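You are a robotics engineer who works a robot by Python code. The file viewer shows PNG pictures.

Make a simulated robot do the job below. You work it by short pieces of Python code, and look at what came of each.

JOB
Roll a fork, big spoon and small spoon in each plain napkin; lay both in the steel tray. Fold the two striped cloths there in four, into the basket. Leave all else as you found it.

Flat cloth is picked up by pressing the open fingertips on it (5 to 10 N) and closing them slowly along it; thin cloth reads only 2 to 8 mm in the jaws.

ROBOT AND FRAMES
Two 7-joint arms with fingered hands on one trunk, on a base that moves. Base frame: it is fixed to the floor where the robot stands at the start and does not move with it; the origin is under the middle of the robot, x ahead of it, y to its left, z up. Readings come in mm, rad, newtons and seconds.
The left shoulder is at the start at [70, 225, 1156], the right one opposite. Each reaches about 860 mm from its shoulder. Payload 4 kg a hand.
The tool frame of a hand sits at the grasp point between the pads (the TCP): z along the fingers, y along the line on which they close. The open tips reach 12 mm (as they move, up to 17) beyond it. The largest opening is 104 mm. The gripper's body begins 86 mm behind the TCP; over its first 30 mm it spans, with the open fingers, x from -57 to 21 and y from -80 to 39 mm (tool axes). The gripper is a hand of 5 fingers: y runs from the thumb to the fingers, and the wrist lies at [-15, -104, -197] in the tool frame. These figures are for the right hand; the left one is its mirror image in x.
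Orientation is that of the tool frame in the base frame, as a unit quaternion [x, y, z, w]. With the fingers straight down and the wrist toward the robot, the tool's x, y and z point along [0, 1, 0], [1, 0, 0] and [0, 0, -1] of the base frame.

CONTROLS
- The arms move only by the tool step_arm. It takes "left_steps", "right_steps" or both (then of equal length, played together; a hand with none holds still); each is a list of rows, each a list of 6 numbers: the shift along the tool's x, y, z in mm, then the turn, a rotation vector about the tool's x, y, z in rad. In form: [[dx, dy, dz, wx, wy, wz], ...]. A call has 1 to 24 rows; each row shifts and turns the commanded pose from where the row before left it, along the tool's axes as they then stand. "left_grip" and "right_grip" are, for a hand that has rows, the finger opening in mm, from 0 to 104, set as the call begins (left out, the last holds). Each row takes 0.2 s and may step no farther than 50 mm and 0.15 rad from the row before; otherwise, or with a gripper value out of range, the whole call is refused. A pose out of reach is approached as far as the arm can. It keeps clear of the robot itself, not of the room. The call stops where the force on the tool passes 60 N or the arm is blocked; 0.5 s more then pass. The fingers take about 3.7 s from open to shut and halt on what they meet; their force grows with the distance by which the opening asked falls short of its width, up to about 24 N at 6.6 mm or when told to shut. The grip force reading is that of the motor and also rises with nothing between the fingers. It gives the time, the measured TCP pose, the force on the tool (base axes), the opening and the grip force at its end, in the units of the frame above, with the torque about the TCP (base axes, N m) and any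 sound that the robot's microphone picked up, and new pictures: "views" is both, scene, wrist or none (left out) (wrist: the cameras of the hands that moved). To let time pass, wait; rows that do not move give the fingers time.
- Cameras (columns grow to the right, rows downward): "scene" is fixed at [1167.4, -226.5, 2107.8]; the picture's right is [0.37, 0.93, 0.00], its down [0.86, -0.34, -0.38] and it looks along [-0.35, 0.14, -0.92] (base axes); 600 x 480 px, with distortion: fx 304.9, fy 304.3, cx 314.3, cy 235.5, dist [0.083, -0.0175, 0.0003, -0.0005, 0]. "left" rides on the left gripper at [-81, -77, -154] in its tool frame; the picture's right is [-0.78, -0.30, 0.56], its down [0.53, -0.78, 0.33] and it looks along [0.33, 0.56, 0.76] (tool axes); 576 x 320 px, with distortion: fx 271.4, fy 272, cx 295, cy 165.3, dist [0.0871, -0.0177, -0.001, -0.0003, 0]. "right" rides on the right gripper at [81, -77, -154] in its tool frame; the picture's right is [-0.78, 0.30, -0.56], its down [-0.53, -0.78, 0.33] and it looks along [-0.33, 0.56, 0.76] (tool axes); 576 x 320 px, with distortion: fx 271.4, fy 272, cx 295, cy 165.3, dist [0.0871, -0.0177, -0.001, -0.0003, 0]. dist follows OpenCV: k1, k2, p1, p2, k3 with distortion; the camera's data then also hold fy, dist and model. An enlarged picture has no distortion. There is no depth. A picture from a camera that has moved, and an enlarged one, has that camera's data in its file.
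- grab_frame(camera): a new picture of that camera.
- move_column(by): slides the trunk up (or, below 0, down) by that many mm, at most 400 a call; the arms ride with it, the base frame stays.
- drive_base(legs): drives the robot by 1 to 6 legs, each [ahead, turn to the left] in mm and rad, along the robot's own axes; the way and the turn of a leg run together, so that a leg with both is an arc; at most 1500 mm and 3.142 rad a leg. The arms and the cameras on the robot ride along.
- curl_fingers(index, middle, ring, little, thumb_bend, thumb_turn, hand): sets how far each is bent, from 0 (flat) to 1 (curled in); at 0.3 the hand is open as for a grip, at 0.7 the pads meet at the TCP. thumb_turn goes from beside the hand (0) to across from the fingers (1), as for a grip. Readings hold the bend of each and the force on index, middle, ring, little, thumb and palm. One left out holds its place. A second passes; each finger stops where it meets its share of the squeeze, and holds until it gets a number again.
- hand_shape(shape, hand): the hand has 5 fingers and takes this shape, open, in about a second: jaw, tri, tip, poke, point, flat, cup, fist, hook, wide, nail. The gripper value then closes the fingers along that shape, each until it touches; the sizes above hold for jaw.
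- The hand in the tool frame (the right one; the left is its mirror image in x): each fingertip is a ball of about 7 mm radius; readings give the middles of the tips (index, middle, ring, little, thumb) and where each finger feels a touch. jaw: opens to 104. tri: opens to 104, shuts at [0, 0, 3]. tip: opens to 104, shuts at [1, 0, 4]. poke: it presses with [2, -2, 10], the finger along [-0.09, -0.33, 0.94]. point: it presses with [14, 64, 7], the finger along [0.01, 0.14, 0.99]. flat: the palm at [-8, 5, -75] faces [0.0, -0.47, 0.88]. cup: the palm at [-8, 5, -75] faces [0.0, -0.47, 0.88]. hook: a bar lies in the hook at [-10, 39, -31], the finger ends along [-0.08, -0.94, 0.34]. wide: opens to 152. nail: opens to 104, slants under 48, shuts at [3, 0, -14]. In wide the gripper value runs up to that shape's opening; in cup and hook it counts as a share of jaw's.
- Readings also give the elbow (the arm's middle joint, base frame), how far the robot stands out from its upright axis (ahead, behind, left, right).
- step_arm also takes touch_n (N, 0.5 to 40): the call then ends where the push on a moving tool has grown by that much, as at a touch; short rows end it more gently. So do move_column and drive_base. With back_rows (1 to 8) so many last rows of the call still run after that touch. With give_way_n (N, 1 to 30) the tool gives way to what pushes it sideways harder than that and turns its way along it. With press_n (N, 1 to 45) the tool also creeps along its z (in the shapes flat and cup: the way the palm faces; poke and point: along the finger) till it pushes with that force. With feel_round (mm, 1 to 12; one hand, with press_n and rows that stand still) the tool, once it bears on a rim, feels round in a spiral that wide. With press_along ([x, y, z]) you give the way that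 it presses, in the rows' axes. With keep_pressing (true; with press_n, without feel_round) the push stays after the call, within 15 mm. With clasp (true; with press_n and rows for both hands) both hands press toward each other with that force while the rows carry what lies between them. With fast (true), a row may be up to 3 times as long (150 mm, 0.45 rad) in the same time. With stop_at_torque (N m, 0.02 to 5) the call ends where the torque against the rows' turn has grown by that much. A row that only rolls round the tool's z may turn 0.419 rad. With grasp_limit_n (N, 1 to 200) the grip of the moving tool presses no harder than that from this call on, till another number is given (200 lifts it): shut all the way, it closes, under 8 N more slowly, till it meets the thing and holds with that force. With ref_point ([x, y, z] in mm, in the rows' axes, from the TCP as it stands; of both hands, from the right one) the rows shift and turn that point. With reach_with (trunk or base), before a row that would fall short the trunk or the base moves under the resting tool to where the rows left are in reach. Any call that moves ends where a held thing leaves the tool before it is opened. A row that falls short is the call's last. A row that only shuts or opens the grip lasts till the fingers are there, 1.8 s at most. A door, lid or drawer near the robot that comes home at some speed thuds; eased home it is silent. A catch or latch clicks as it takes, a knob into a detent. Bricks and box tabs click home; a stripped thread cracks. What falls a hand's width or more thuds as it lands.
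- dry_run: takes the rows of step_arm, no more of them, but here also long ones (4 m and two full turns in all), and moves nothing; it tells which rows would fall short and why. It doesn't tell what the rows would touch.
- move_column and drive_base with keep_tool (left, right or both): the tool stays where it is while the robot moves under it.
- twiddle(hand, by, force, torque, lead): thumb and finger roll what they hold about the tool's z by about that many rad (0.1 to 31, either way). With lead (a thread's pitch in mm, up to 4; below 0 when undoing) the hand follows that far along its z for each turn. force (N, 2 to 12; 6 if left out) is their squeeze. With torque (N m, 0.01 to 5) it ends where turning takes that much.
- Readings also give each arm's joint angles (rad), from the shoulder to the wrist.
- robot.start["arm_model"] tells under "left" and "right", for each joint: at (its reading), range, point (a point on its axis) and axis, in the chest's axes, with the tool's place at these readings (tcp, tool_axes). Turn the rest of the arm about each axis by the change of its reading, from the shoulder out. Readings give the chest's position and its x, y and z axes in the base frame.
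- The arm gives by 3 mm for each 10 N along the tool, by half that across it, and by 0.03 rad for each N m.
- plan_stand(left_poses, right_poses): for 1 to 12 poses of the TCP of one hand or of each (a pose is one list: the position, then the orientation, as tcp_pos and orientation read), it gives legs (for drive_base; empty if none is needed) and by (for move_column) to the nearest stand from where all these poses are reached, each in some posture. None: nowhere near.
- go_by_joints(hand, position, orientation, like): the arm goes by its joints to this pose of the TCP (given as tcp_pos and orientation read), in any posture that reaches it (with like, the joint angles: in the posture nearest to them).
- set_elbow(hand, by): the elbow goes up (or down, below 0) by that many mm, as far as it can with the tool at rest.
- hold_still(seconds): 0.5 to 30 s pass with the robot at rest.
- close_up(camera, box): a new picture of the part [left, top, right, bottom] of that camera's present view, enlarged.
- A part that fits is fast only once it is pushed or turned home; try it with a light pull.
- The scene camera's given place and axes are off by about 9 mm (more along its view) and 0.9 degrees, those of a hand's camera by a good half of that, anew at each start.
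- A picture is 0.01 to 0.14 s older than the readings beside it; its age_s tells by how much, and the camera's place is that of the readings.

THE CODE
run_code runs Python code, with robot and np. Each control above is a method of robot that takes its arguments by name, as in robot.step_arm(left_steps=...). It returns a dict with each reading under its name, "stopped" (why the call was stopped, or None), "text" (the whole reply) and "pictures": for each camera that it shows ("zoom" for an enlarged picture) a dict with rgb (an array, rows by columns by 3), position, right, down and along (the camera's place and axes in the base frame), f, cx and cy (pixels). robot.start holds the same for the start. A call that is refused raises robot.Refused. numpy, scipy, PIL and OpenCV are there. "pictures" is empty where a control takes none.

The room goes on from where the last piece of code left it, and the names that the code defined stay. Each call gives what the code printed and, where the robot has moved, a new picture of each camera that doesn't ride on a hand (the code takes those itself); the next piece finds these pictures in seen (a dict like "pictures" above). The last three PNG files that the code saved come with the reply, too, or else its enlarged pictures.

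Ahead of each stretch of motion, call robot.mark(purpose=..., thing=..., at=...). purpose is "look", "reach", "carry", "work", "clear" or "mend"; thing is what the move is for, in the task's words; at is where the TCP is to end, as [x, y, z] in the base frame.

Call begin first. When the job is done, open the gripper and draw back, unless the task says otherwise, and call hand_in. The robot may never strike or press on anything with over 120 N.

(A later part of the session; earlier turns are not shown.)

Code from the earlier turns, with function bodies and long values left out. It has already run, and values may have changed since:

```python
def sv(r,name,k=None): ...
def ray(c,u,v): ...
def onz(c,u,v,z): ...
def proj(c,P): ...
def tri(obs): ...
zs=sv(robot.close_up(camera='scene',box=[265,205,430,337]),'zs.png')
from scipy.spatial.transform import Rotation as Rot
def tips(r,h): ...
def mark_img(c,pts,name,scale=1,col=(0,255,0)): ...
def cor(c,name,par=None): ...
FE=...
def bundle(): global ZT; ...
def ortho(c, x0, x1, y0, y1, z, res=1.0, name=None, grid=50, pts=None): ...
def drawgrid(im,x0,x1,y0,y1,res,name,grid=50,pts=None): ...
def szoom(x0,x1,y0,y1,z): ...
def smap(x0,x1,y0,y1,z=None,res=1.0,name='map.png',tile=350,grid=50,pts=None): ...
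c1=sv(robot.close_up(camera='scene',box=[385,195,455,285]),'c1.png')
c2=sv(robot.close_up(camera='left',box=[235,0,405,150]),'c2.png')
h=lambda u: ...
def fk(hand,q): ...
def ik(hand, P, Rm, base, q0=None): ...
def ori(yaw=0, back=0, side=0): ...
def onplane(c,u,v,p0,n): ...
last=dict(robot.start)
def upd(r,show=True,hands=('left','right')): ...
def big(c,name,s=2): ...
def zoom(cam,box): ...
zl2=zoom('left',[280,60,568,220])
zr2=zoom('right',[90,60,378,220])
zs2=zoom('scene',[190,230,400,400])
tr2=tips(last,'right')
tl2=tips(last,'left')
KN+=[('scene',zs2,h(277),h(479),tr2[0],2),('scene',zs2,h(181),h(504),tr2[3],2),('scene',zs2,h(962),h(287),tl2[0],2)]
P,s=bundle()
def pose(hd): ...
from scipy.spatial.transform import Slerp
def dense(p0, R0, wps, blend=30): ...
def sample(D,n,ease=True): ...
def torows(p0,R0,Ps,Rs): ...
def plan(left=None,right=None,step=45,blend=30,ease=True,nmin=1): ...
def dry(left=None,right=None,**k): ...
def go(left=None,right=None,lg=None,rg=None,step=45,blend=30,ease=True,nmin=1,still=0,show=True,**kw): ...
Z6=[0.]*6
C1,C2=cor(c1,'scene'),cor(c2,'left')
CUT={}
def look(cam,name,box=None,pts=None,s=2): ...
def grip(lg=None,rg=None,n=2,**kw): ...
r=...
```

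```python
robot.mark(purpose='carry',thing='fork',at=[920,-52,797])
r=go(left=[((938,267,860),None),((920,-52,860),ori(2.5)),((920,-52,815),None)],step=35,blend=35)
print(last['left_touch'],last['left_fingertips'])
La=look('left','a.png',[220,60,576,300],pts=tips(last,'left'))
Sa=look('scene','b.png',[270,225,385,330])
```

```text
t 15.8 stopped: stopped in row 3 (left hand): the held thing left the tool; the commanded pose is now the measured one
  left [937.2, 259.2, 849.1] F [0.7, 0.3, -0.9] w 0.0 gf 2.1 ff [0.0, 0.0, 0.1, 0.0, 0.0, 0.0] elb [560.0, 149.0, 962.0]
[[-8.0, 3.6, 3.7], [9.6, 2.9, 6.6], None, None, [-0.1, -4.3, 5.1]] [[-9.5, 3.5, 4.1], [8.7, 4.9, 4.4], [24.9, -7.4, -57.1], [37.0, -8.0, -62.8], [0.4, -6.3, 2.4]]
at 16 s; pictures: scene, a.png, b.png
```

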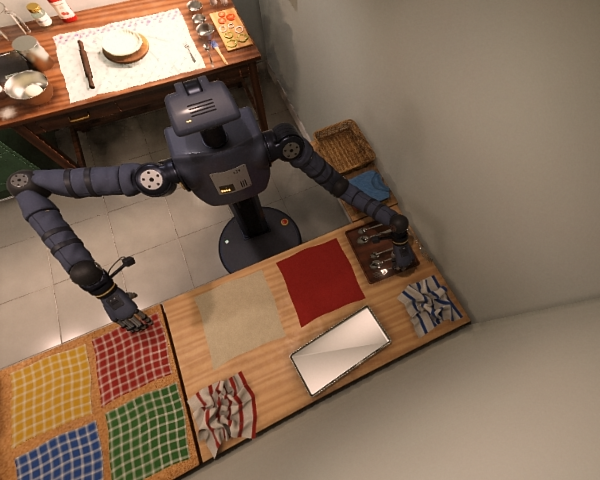

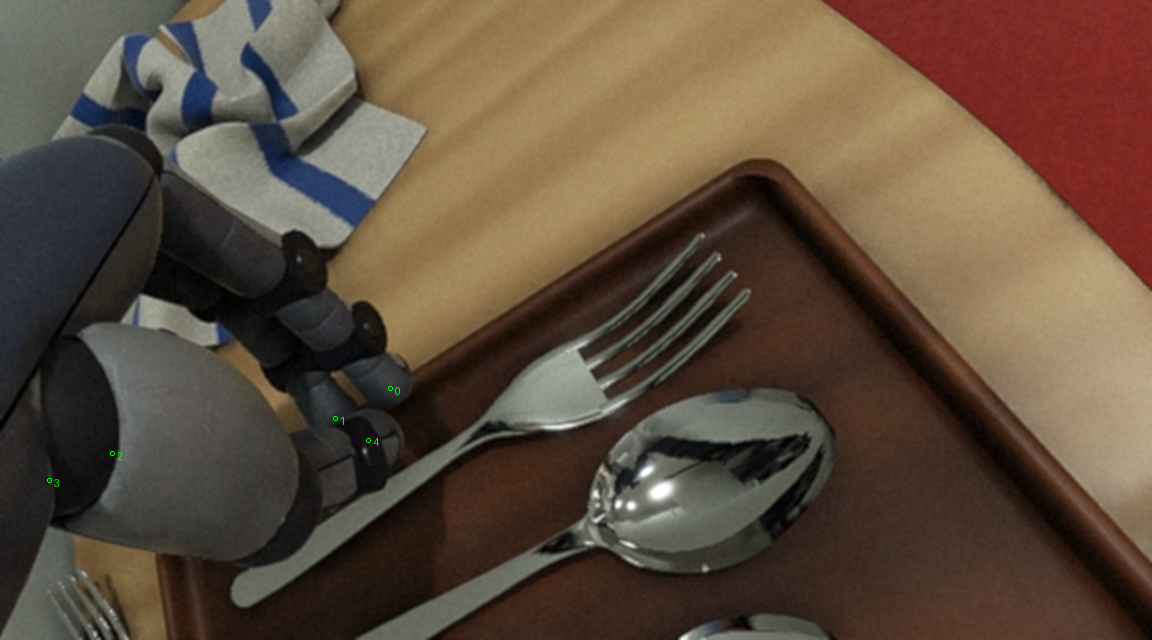

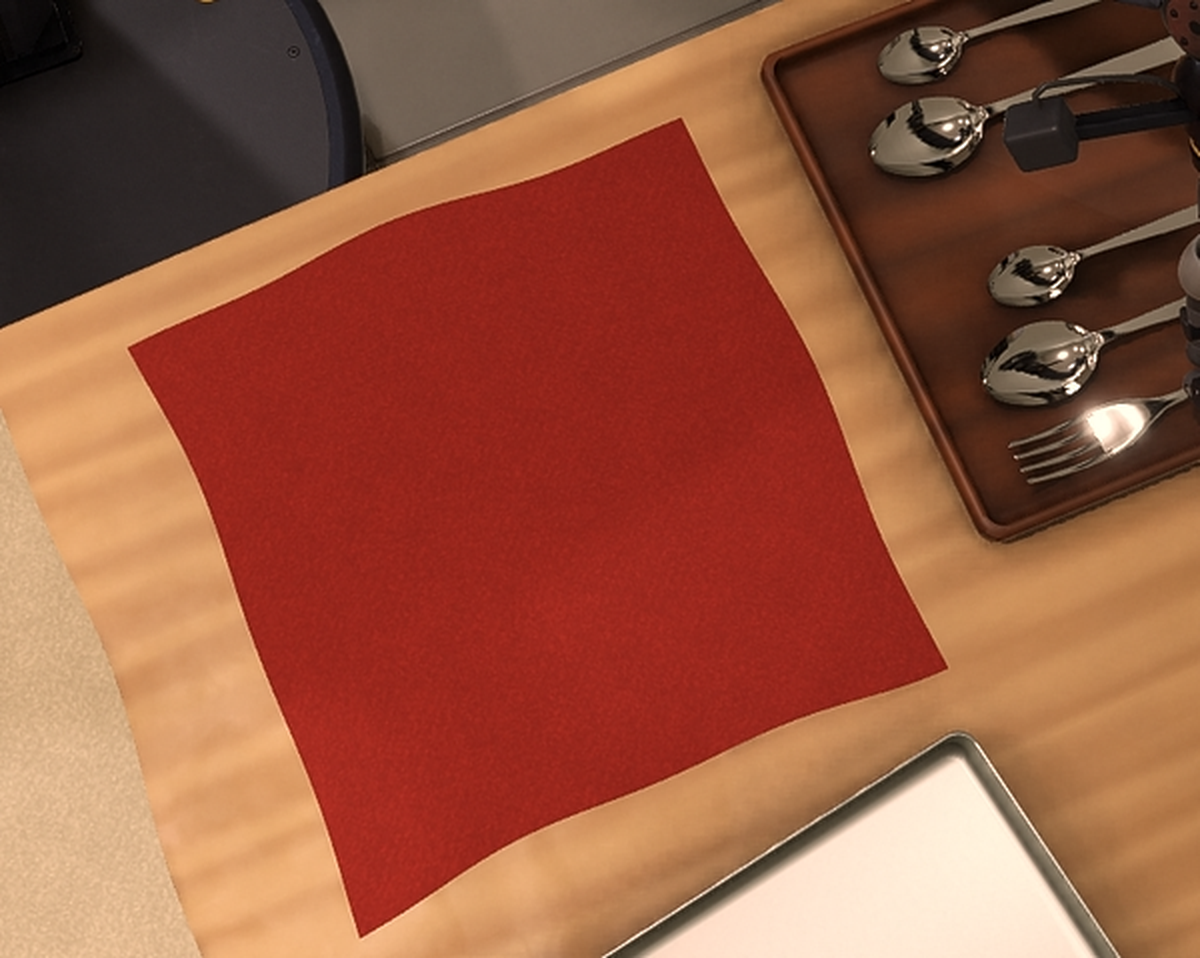

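```python
c=cor(La,'left')
print(onz(c,h(478),h(434),797),onz(c,h(234),h(601),788),onz(c,h(400),h(490),794))
robot.mark(purpose='mend',thing='fork',at=[937,264,796])
r=go(left=[((937.3,263.5,812),ori(1.2))],lg=13,step=20,show=False)
r=go(left=[((937.3,263.5,794.5),ori(1.2))],step=6,touch_n=5)
print(last['left_fingertips'],last.get('left_touch'))
La=look('left','a.png',[220,100,480,280],pts=tips(last,'left'))
```

```text
[937.244 249.906 797.   ] [929.8  363.62 788.  ] [934.537 282.711 794.   ]
t 18.0 stopped: None
  left [937.7, 263.4, 798.2] F [-1.7, -0.6, 3.4] w 12.5 gf 0.0 ff [0.1, 5.3, 0.0, 0.0, 0.0, 0.0] elb [556.0, 140.0, 954.0]
[[-8.9, 13.5, 3.6], [9.0, 11.1, 3.2], [24.8, -6.7, -55.0], [36.6, -8.2, -60.7], [-0.4, -13.4, 3.9]] [None, [8.9, 23.1, 3.3], None, None, None]
at 18 s; pictures: scene, a.png
```

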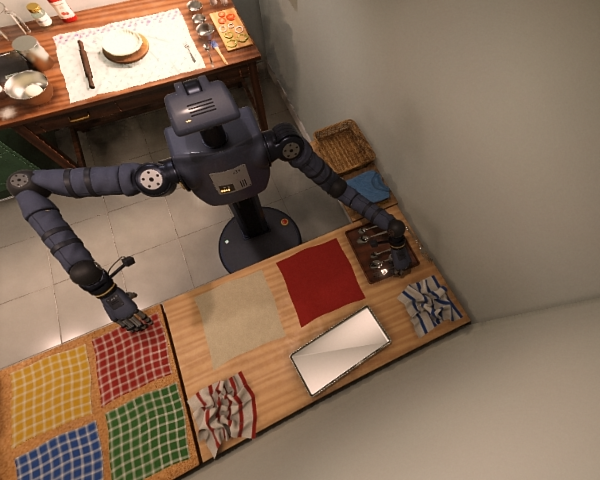

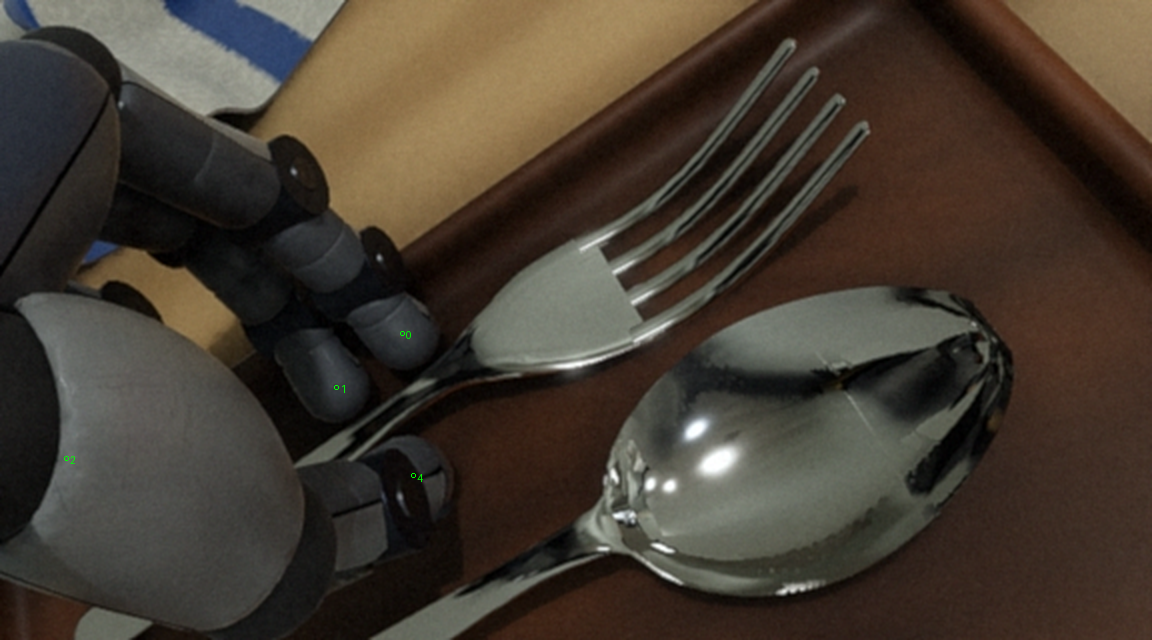

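```python
r=upd(robot.step_arm(left_steps=[[0,-2,-0.5,0,0,-0.04],Z6,Z6,Z6,Z6,Z6],left_grip=0,grasp_limit_n=10),True,['left'])
print(last['left_fingertips'],last.get('left_touch'))
La=look('left','a.png',[220,100,480,280],pts=tips(last,'left'))
```

```text
t 19.5 stopped: None
  left [935.9, 263.3, 797.2] F [0.6, -1.2, 2.4] w 2.4 gf 9.9 ff [6.7, 6.1, 0.1, 0.0, 9.5, 0.0] elb [553.0, 137.0, 951.0]
[[-9.5, 6.0, 4.7], [7.6, 7.8, 2.8], [24.8, -6.9, -61.1], [36.0, -6.9, -67.4], [-0.7, -8.4, 3.3]] [[-7.5, 5.2, 3.4], [8.4, 3.1, 3.2], None, None, [0.2, -3.5, 2.3]]
at 20 s; pictures: scene, a.png
```

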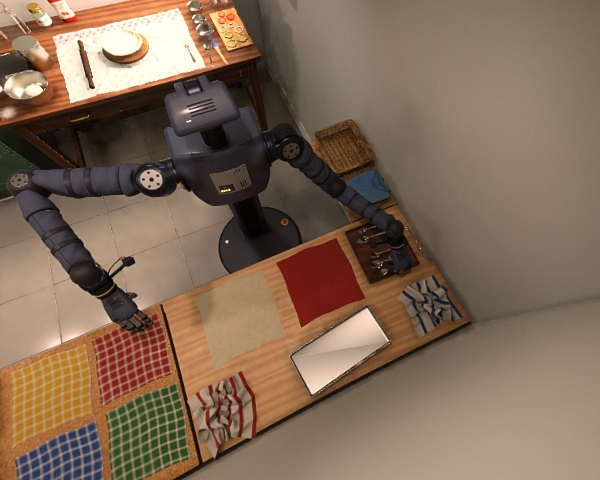

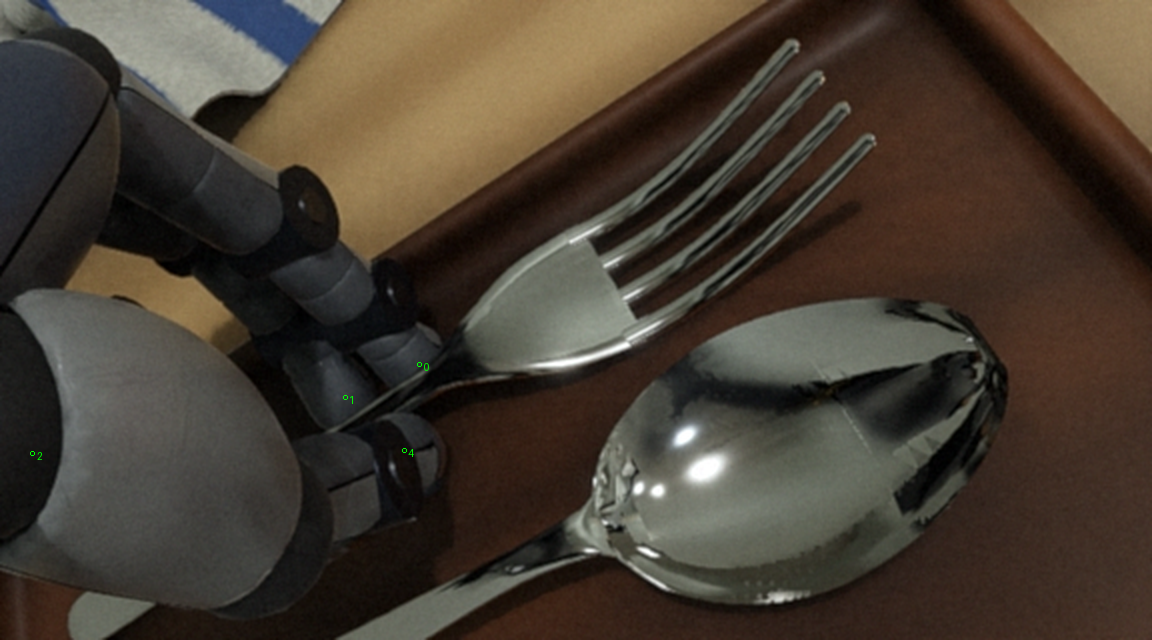

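```python
robot.mark(purpose='carry',thing='fork',at=[920,-52,797])
r=upd(robot.step_arm(left_steps=[[0,0,-5,0,0,0],[0,0,-8,0,0,0],[0,0,-10,0,0,0],[0,0,-12,0,0,0]]),True,['left'])
print(last['left_fingertips'],last.get('left_touch'))
La=look('left','a.png',[180,80,500,310],pts=tips(last,'left'))
```

```text
t 20.7 stopped: None
  left [935.6, 262.8, 830.9] F [-0.4, -1.3, -0.8] w 2.4 gf 9.9 ff [4.2, 4.9, 0.0, 0.0, 9.0, 0.0] elb [555.0, 145.0, 957.0]
[[-9.5, 6.0, 4.7], [7.6, 7.8, 2.8], [25.0, -4.7, -65.4], [36.2, -5.3, -70.2], [-0.7, -8.4, 3.3]] [[-9.1, 3.0, 0.1], [7.7, 3.4, 3.7], None, None, [0.0, -3.6, 1.6]]
at 21 s; pictures: scene, a.png
```

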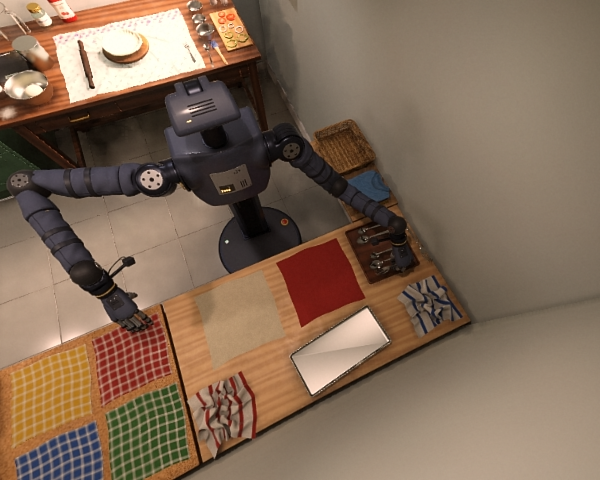

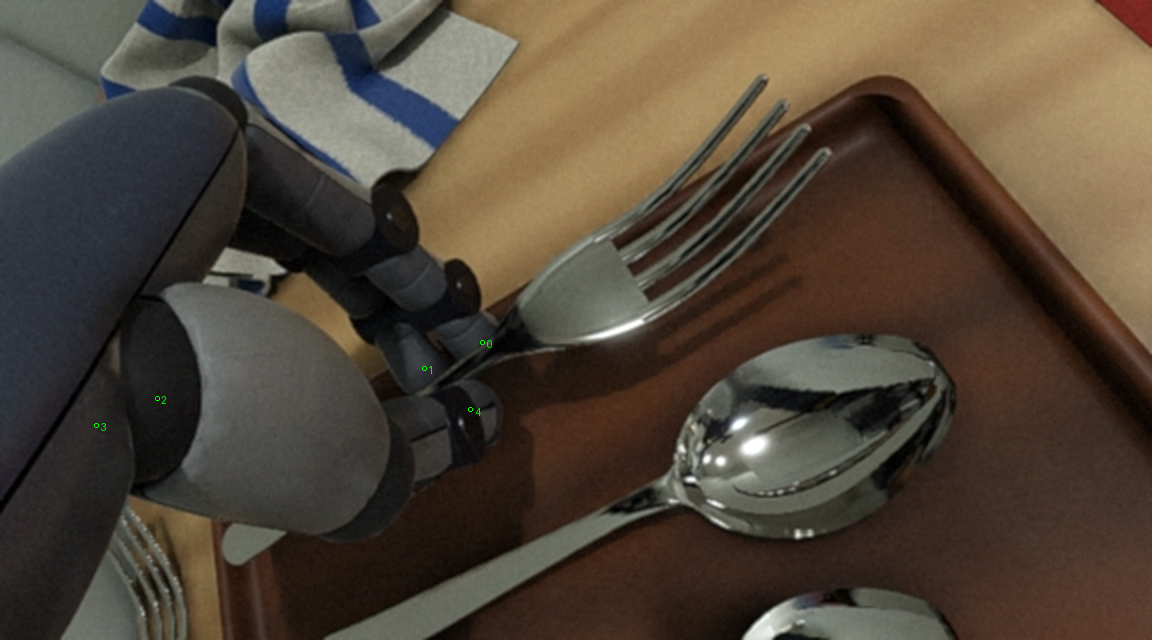

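```python
r=go(left=[((935,262,850),None),((920,-50,850),ori(2.5)),((920,-52,796.5),None)],step=30,blend=35)
print(last['left_fingertips'],last.get('left_touch'))
La=look('left','a.png',[180,80,500,310],pts=tips(last,'left'))
```

```text
t 24.1 stopped: None
  left [920.0, -51.9, 796.3] F [-1.4, -0.7, -1.2] w 2.4 gf 10.3 ff [4.2, 4.7, 0.0, 0.0, 9.0, 0.0] elb [528.0, 33.0, 900.0]
[[-9.5, 6.0, 4.7], [7.6, 7.8, 2.8], [25.0, -4.7, -65.4], [36.2, -5.3, -70.2], [-0.7, -8.4, 3.3]] [[-9.3, 2.9, 0.1], [7.8, 3.5, 2.8], None, None, [-0.1, -4.3, 2.3]]
at 24 s; pictures: scene, a.png
```

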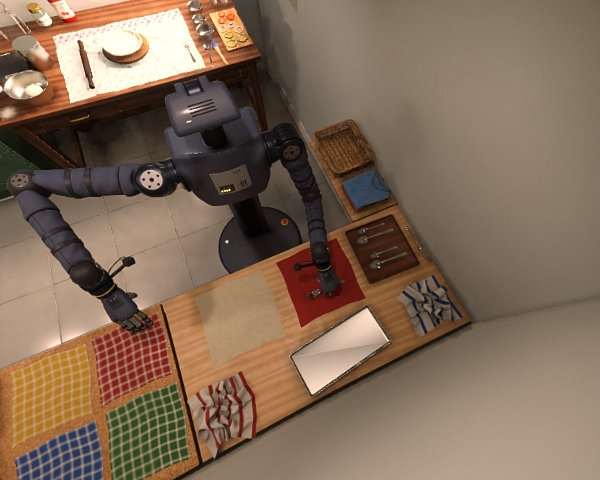

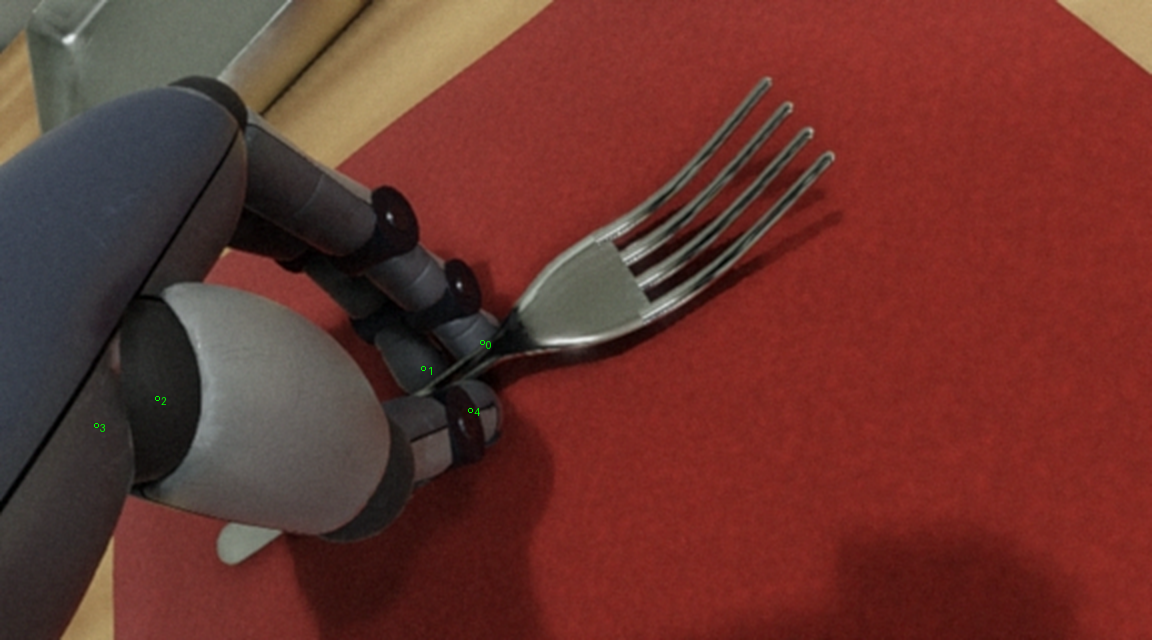

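```python
robot.mark(purpose='clear',thing='fork',at=[920,-52,850])
grip(lg=20,n=1)
robot.mark(purpose='reach',thing='big spoon',at=[897,253,801])
r=go(left=[((920,-52,850),None),((897,253,850),ori(1.3)),((897.3,253,801),None)],step=42,blend=35)
La=look('left','a.png',[180,80,500,310],pts=np.r_[tips(last,'left'),CUT['big2']])
Sa=look('scene','b.png',[280,240,370,320])
```

```text
t 25.6 stopped: None
  left [920.1, -52.0, 796.9] F [-1.4, -0.7, -0.8] w 19.6 gf 0.1 ff [0.1, 0.1, 0.1, 0.0, 0.1, 0.0] elb [529.0, 33.0, 900.0]
t 28.5 stopped: None
  left [897.5, 253.6, 800.3] F [-1.0, 0.9, -0.8] w 19.6 gf 0.0 ff [0.1, 0.0, 0.0, 0.1, 0.0, 0.0] elb [503.0, 163.0, 957.0]
at 28 s; pictures: scene, a.png, b.png
```

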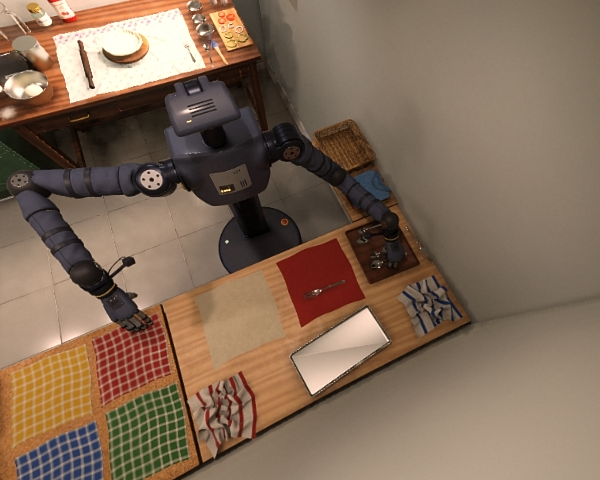

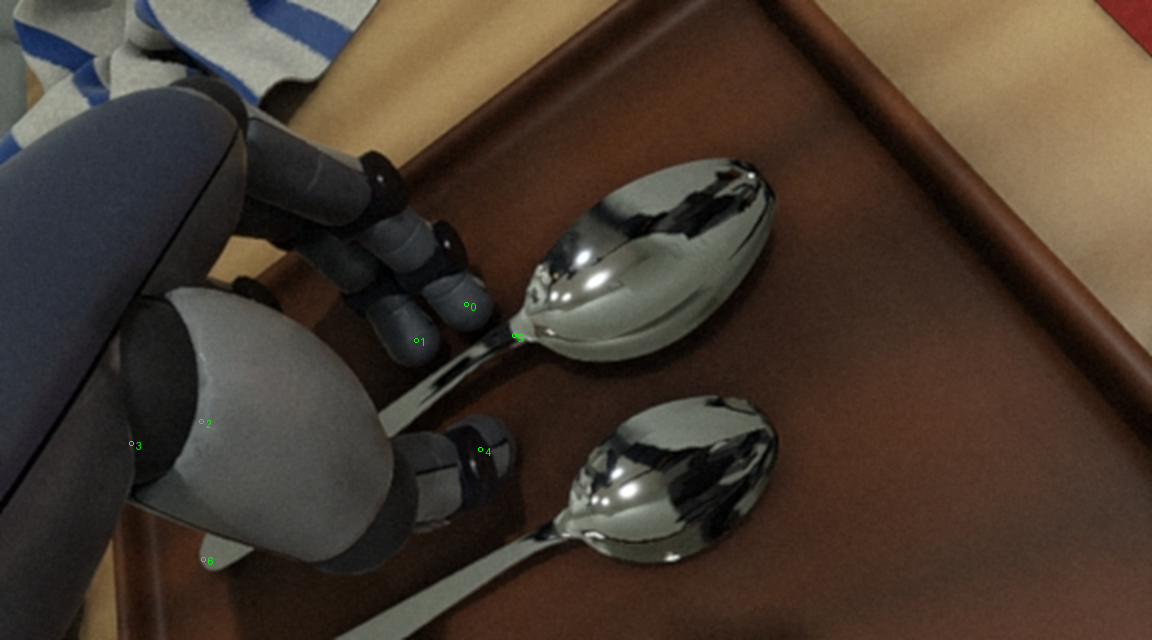

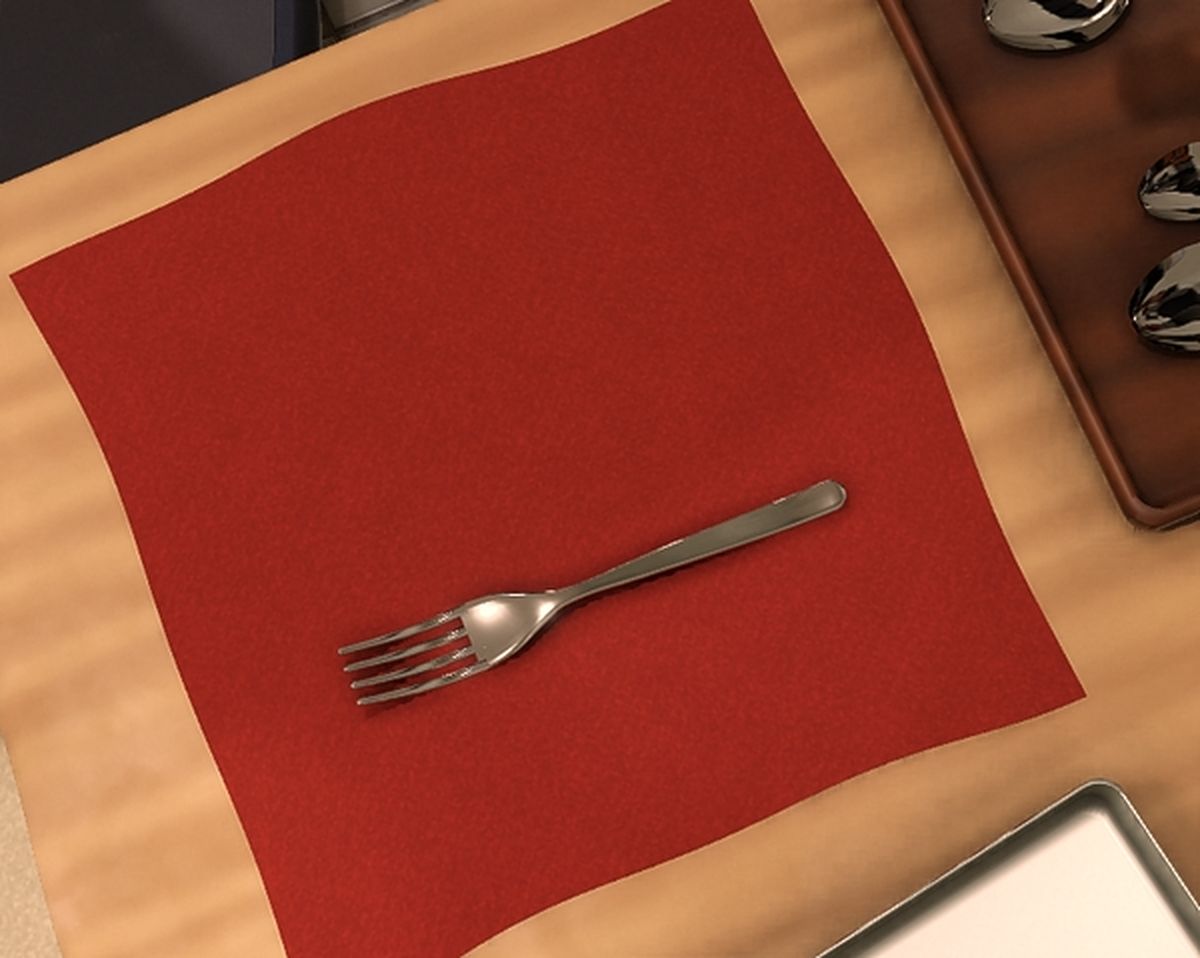

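```python
c=cor(Sa,'scene')
print('fork tips',onz(c,h(349),h(677),796),'neck',onz(c,h(558),h(599),794),'end',onz(c,h(845),h(492),785))
r=grip(lg=0,n=2,grasp_limit_n=10)
print(last['left_fingertips'],last.get('left_touch'))
robot.mark(purpose='carry',thing='big spoon',at=[920,-58,803])
r=upd(robot.step_arm(left_steps=[[0,0,-5,0,0,0],[0,0,-8,0,0,0],[0,0,-10,0,0,0],[0,0,-12,0,0,0]]),True,['left'])
print(last['left_fingertips'],last.get('left_touch'))
La=look('left','a.png',[180,80,500,310],pts=tips(last,'left'))
Sa=look('scene','b.png',[350,215,430,285])
```

```text
fork tips [ 918.625 -145.373  796.   ] neck [918.206 -65.393 794.   ] end [916.499  48.535 785.   ]
t 30.2 stopped: None
  left [897.6, 253.5, 800.4] F [-1.0, 0.8, -0.9] w 0.4 gf 10.1 ff [0.1, 0.0, 0.1, 0.1, 0.0, 0.0] elb [503.0, 163.0, 957.0]
[[-9.1, 3.9, 2.0], [8.4, 3.8, 2.0], [25.2, -7.0, -61.7], [36.3, -6.7, -66.3], [0.4, -4.4, 0.6]] [[-9.3, 2.9, 0.1], [7.8, 3.5, 2.8], None, None, [-0.1, -4.3, 2.3]]
t 31.5 stopped: None
  left [897.9, 253.4, 835.4] F [0.4, 0.3, -1.3] w 0.0 gf 5.2 ff [0.1, 0.0, 0.0, 0.1, 0.0, 0.0] elb [505.0, 172.0, 965.0]
[[-8.4, 3.0, 4.4], [9.0, 4.1, 3.3], [24.8, -2.8, -64.9], [36.4, -6.0, -70.2], [-0.1, -4.7, 1.6]] [[-9.3, 2.9, 0.1], [7.8, 3.5, 2.8], None, None, [-0.1, -4.3, 2.3]]
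at 31 s; pictures: scene, a.png, b.png
```

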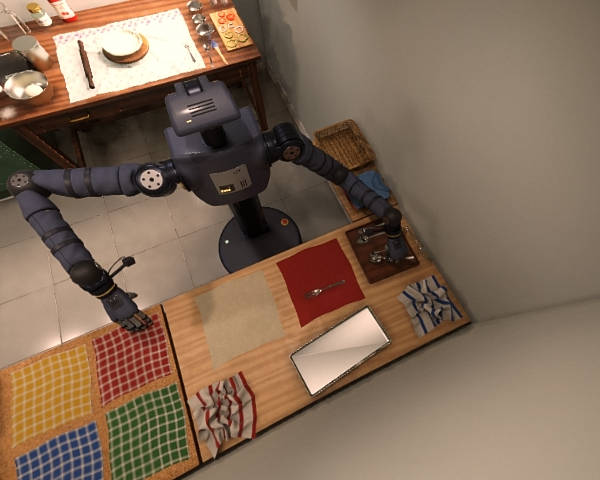

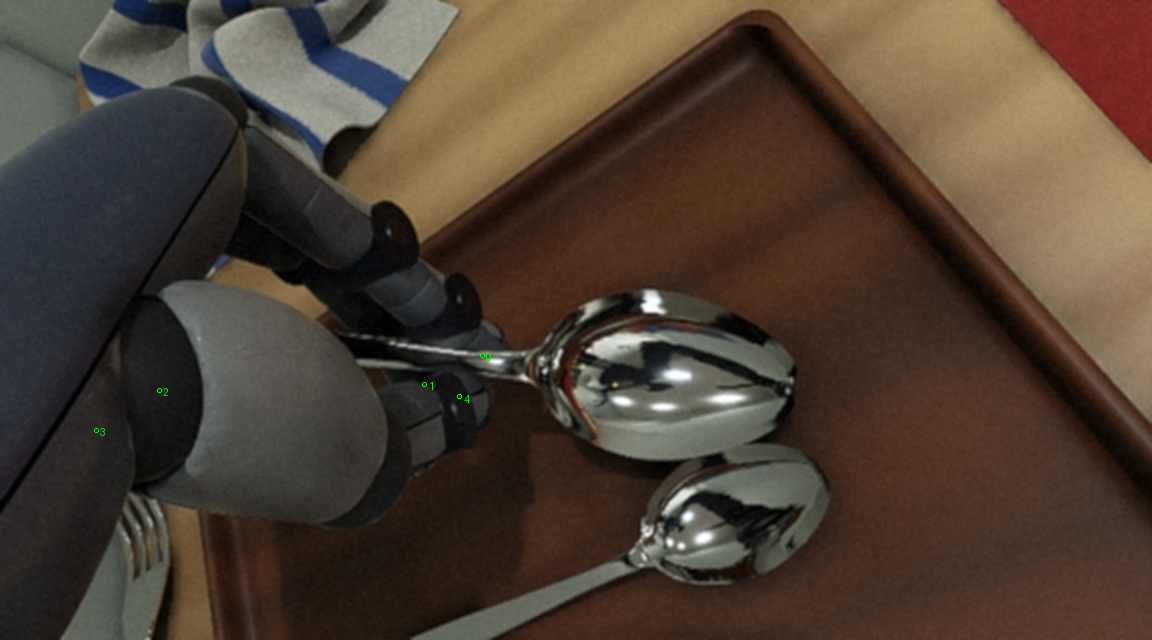

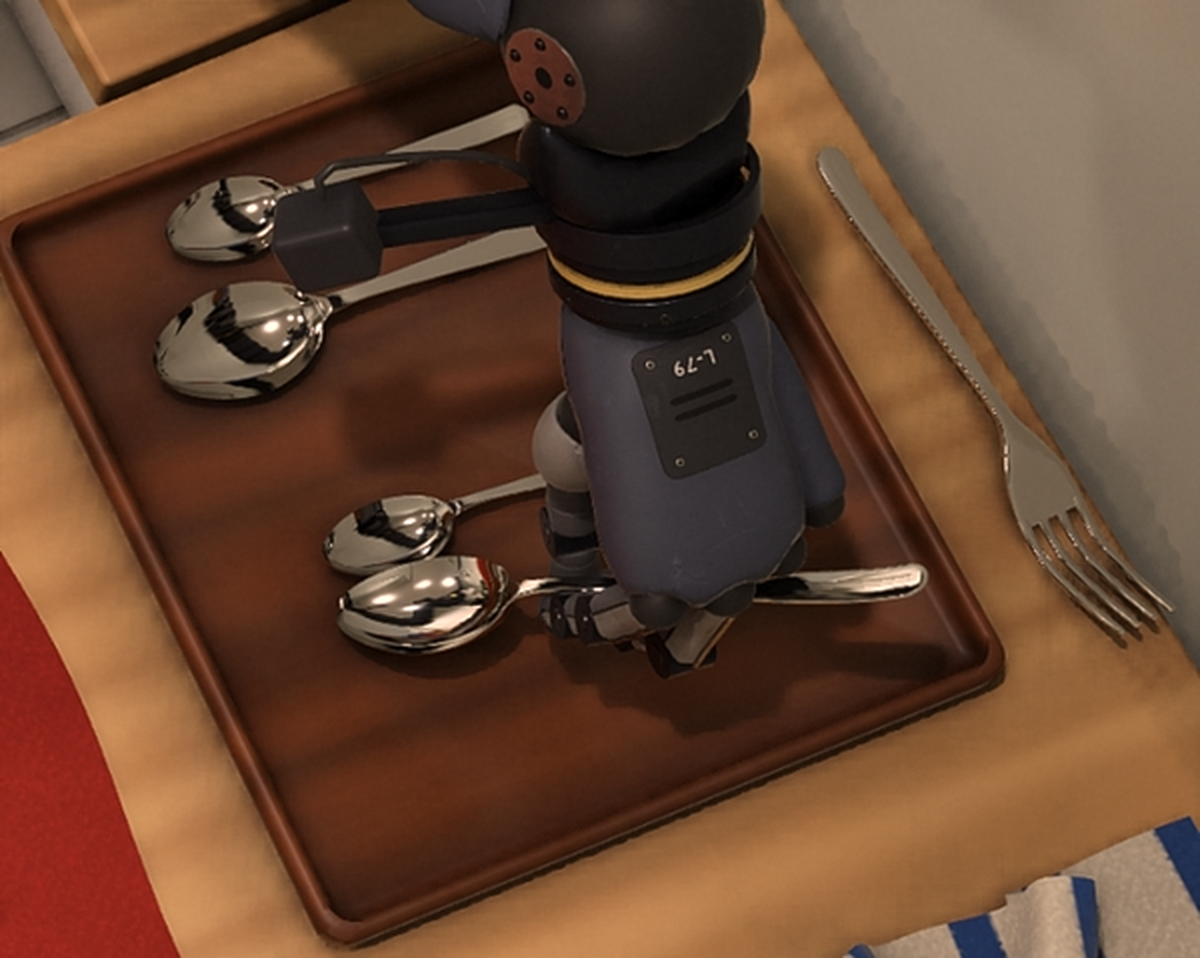

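```python
robot.mark(purpose='mend',thing='big spoon',at=[897,253,803])
r=go(left=[((897.9,253.4,800.5),None)],step=9)
r=grip(lg=18,n=1)
La=look('left','a.png',[180,80,500,310],pts=tips(last,'left'))
Sa=look('scene','b.png',[360,235,430,291])
```

```text
t 33.0 stopped: None
  left [897.8, 253.4, 800.6] F [0.3, -1.0, -1.5] w 0.0 gf 5.9 ff [0.0, 0.0, 0.1, 0.0, 0.0, 0.0] elb [503.0, 164.0, 958.0]
t 34.5 stopped: None
  left [897.8, 253.3, 800.6] F [0.3, -1.0, -1.2] w 17.2 gf 0.1 ff [0.1, 0.0, 0.0, 0.1, 0.0, 0.1] elb [503.0, 164.0, 958.0]
at 35 s; pictures: scene, a.png, b.png
```

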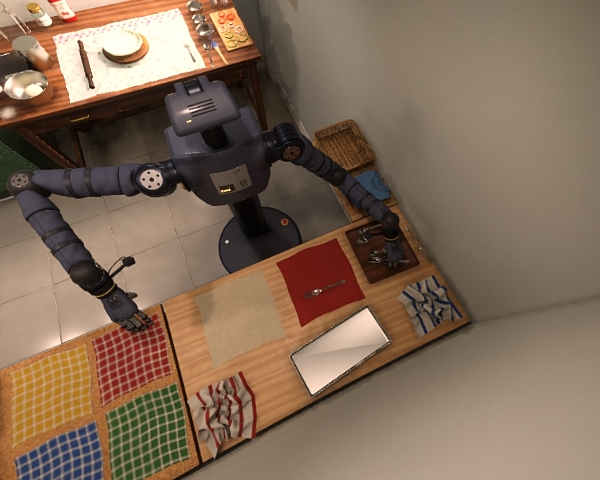

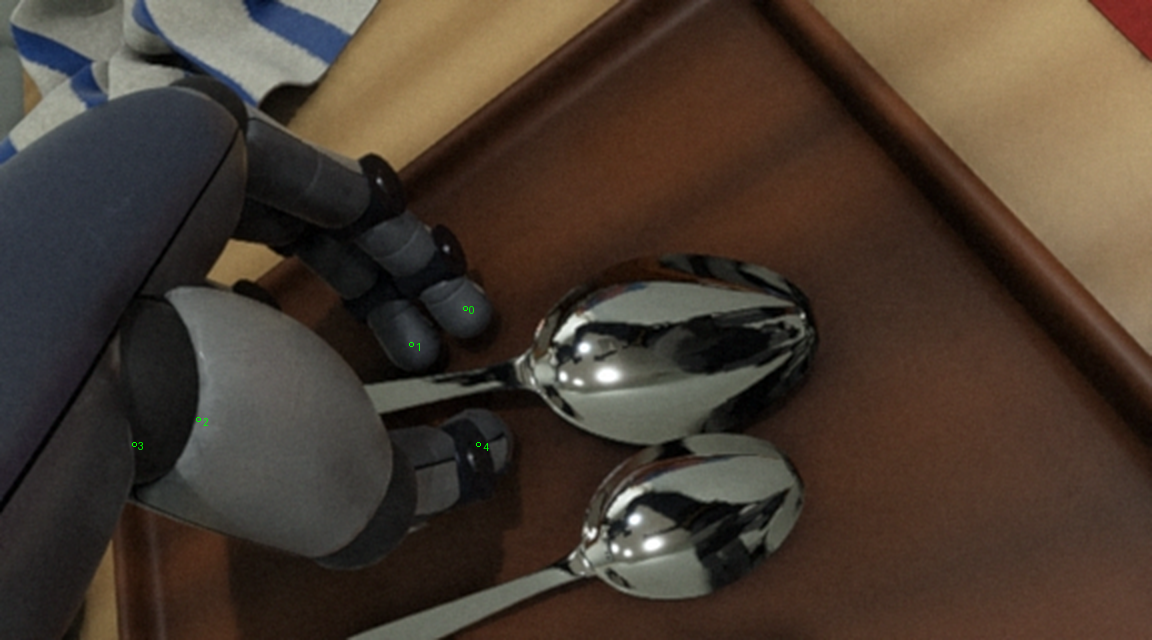

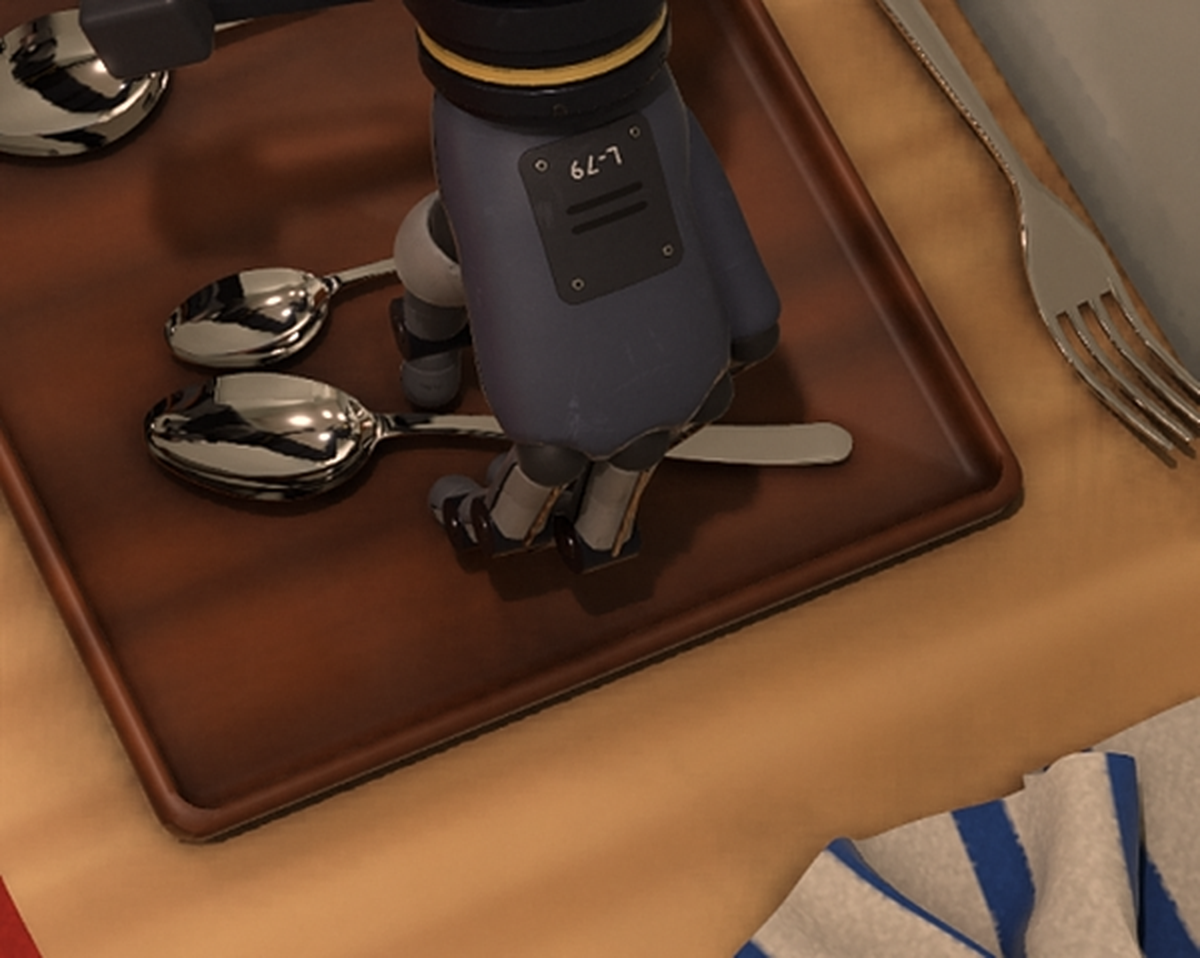

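```python
cl,cs=cor(La,'left'),cor(Sa,'scene')
nk,e=tri([(cl,h(521),h(373)),(cs,h(380),h(425))]);print(nk,e)
tp,e=tri([(cl,h(818),h(338)),(cs,h(145),h(428))]);print(tp,e)
en=onz(cs,h(852),h(441),788);print(en,np.degrees(np.arctan2(-(en-nk)[0],(en-nk)[1])))
n=np.cross(en-nk,[0,0,1.])
for u,v in [(521,373),(500,376),(460,382),(420,390),(380,399)]:
    p=onplane(cl,h(u),h(v),nk,n);print(p,np.linalg.norm((p-nk)[:2]))
print('small neck',tri([(cl,h(572),h(567)),(cs,h(335),h(283))]))
print(tips(last,'left'))
# finger ball centres seen by the hand camera
for i,(u,v) in ((0,(465,310)),(1,(412,343)),(4,(484,440))):
    print(i,proj(cl,tips(last,'left')[i])*2+.5,(u,v))
```

```text
[888.098 233.915 804.187] [0.05532566751548595, 0.055325667515447485]
[866.194 176.899 799.562] [0.4439956792525478, 0.4439956792524016]
[932.278 355.289 788.   ] -20.00145985503759
[888.067 233.829 804.25 ] 0.09122349050546776
[889.877 238.802 804.571] 5.2003462943301635
[893.522 248.816 804.966] 15.857272881520316
[897.821 260.626 803.627] 28.42516942804758
[902.742 274.144 801.235] 42.81141156554339
small neck (array([847.58 , 240.751, 800.299]), [0.3435899451727847, 0.3435899451728098])
[[914.44  244.865 796.813]
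 [913.929 263.159 796.636]
 [889.758 278.206 857.006]
 [889.175 289.523 862.958]
 [880.697 253.097 797.724]]
0 [[465.411 308.498]] (465, 310)
1 [[411.963 344.835]] (412, 343)
4 [[478.869 444.676]] (484, 440)
at 35 s; pictures: none, as the robot has not moved
```

```python
r=go(left=[((895.4,252.6,804.3),ori(-20,0,-5))],step=20)
r=grip(lg=0,n=2,grasp_limit_n=9)
print(r['left_fingertips'],r.get('left_touch'))
La=look('left','a.png',[180,80,500,310],pts=tips(last,'left'))
```

```text
t 36.3 stopped: None
  left [895.8, 252.6, 804.2] F [0.1, -1.1, -1.3] w 17.2 gf 0.1 ff [0.0, 0.0, 0.1, 0.1, 0.0, 0.0] elb [528.0, 185.0, 982.0]
t 38.0 stopped: None
  left [895.7, 252.5, 804.6] F [-0.1, -0.8, 0.0] w 0.0 gf 9.3 ff [3.8, 4.7, 0.0, 0.1, 8.6, 0.0] elb [528.0, 185.0, 982.0]
[[-8.5, 7.1, 3.5], [8.9, 7.6, 4.0], [25.2, -6.8, -61.2], [36.5, -7.1, -66.3], [-0.4, -8.9, 2.8]] [[-9.0, 2.1, 4.8], [9.0, 1.5, 4.6], None, None, [-0.4, -4.1, 4.9]]
at 38 s; pictures: scene, a.png
```

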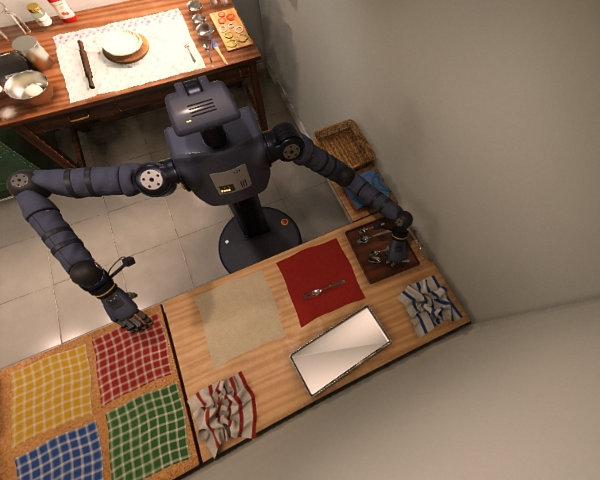

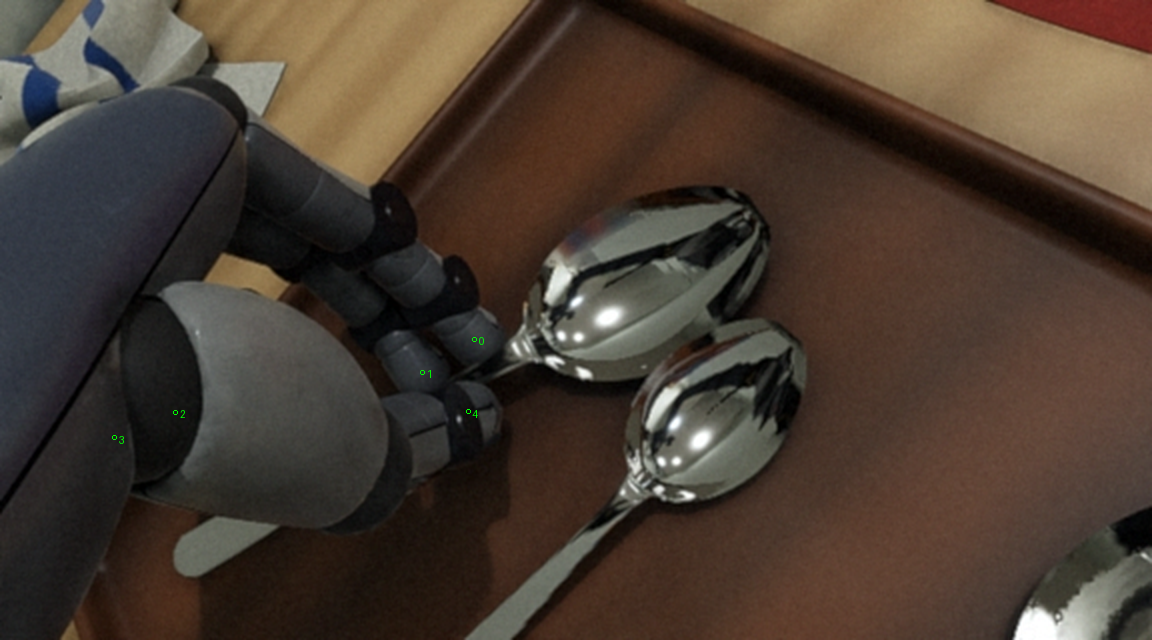

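```python
r=upd(robot.step_arm(left_steps=[Z6,Z6,[0,0,1.7,0,0,0]],left_grip=12),True,['left'])
r=grip(lg=0,n=2,grasp_limit_n=9)
def tchk(r,hd='left'):
    t=r.get(hd+'_touch');f=r[hd+'_fingertips']
    if t is None: print('no touch');return None
    o=[None if t[i] is None else round(f[i][2]-t[i][2],1) for i in (0,1,4)];print('touch above tip middle',o,'forces',r[hd+'_finger forces'],t);return o
o=tchk(r)
if o and None not in o and -0.8<np.mean(o)<2.5:
    robot.mark(purpose='carry',thing='big spoon',at=[918,-58,803])
    r=go(left=[(pose('left')[0]+[0,0,40],None)],step=12);tchk(r)
La=look('left','a.png',[180,80,500,310],pts=tips(last,'left'))
Sa=look('scene','b.png',[360,235,430,291])
```

```text
t 39.6 stopped: None
  left [895.8, 252.4, 802.8] F [0.0, -1.0, -1.6] w 12.1 gf 0.0 ff [0.0, 0.0, 0.0, 0.1, 0.0, 0.0] elb [528.0, 185.0, 981.0]
t 41.1 stopped: None
  left [895.8, 252.5, 802.7] F [0.0, -1.0, -1.6] w 1.1 gf 0.1 ff [0.0, 0.0, 0.0, 0.0, 0.0, 0.1] elb [528.0, 185.0, 981.0]
no touch
at 41 s; pictures: scene, a.png, b.png
```

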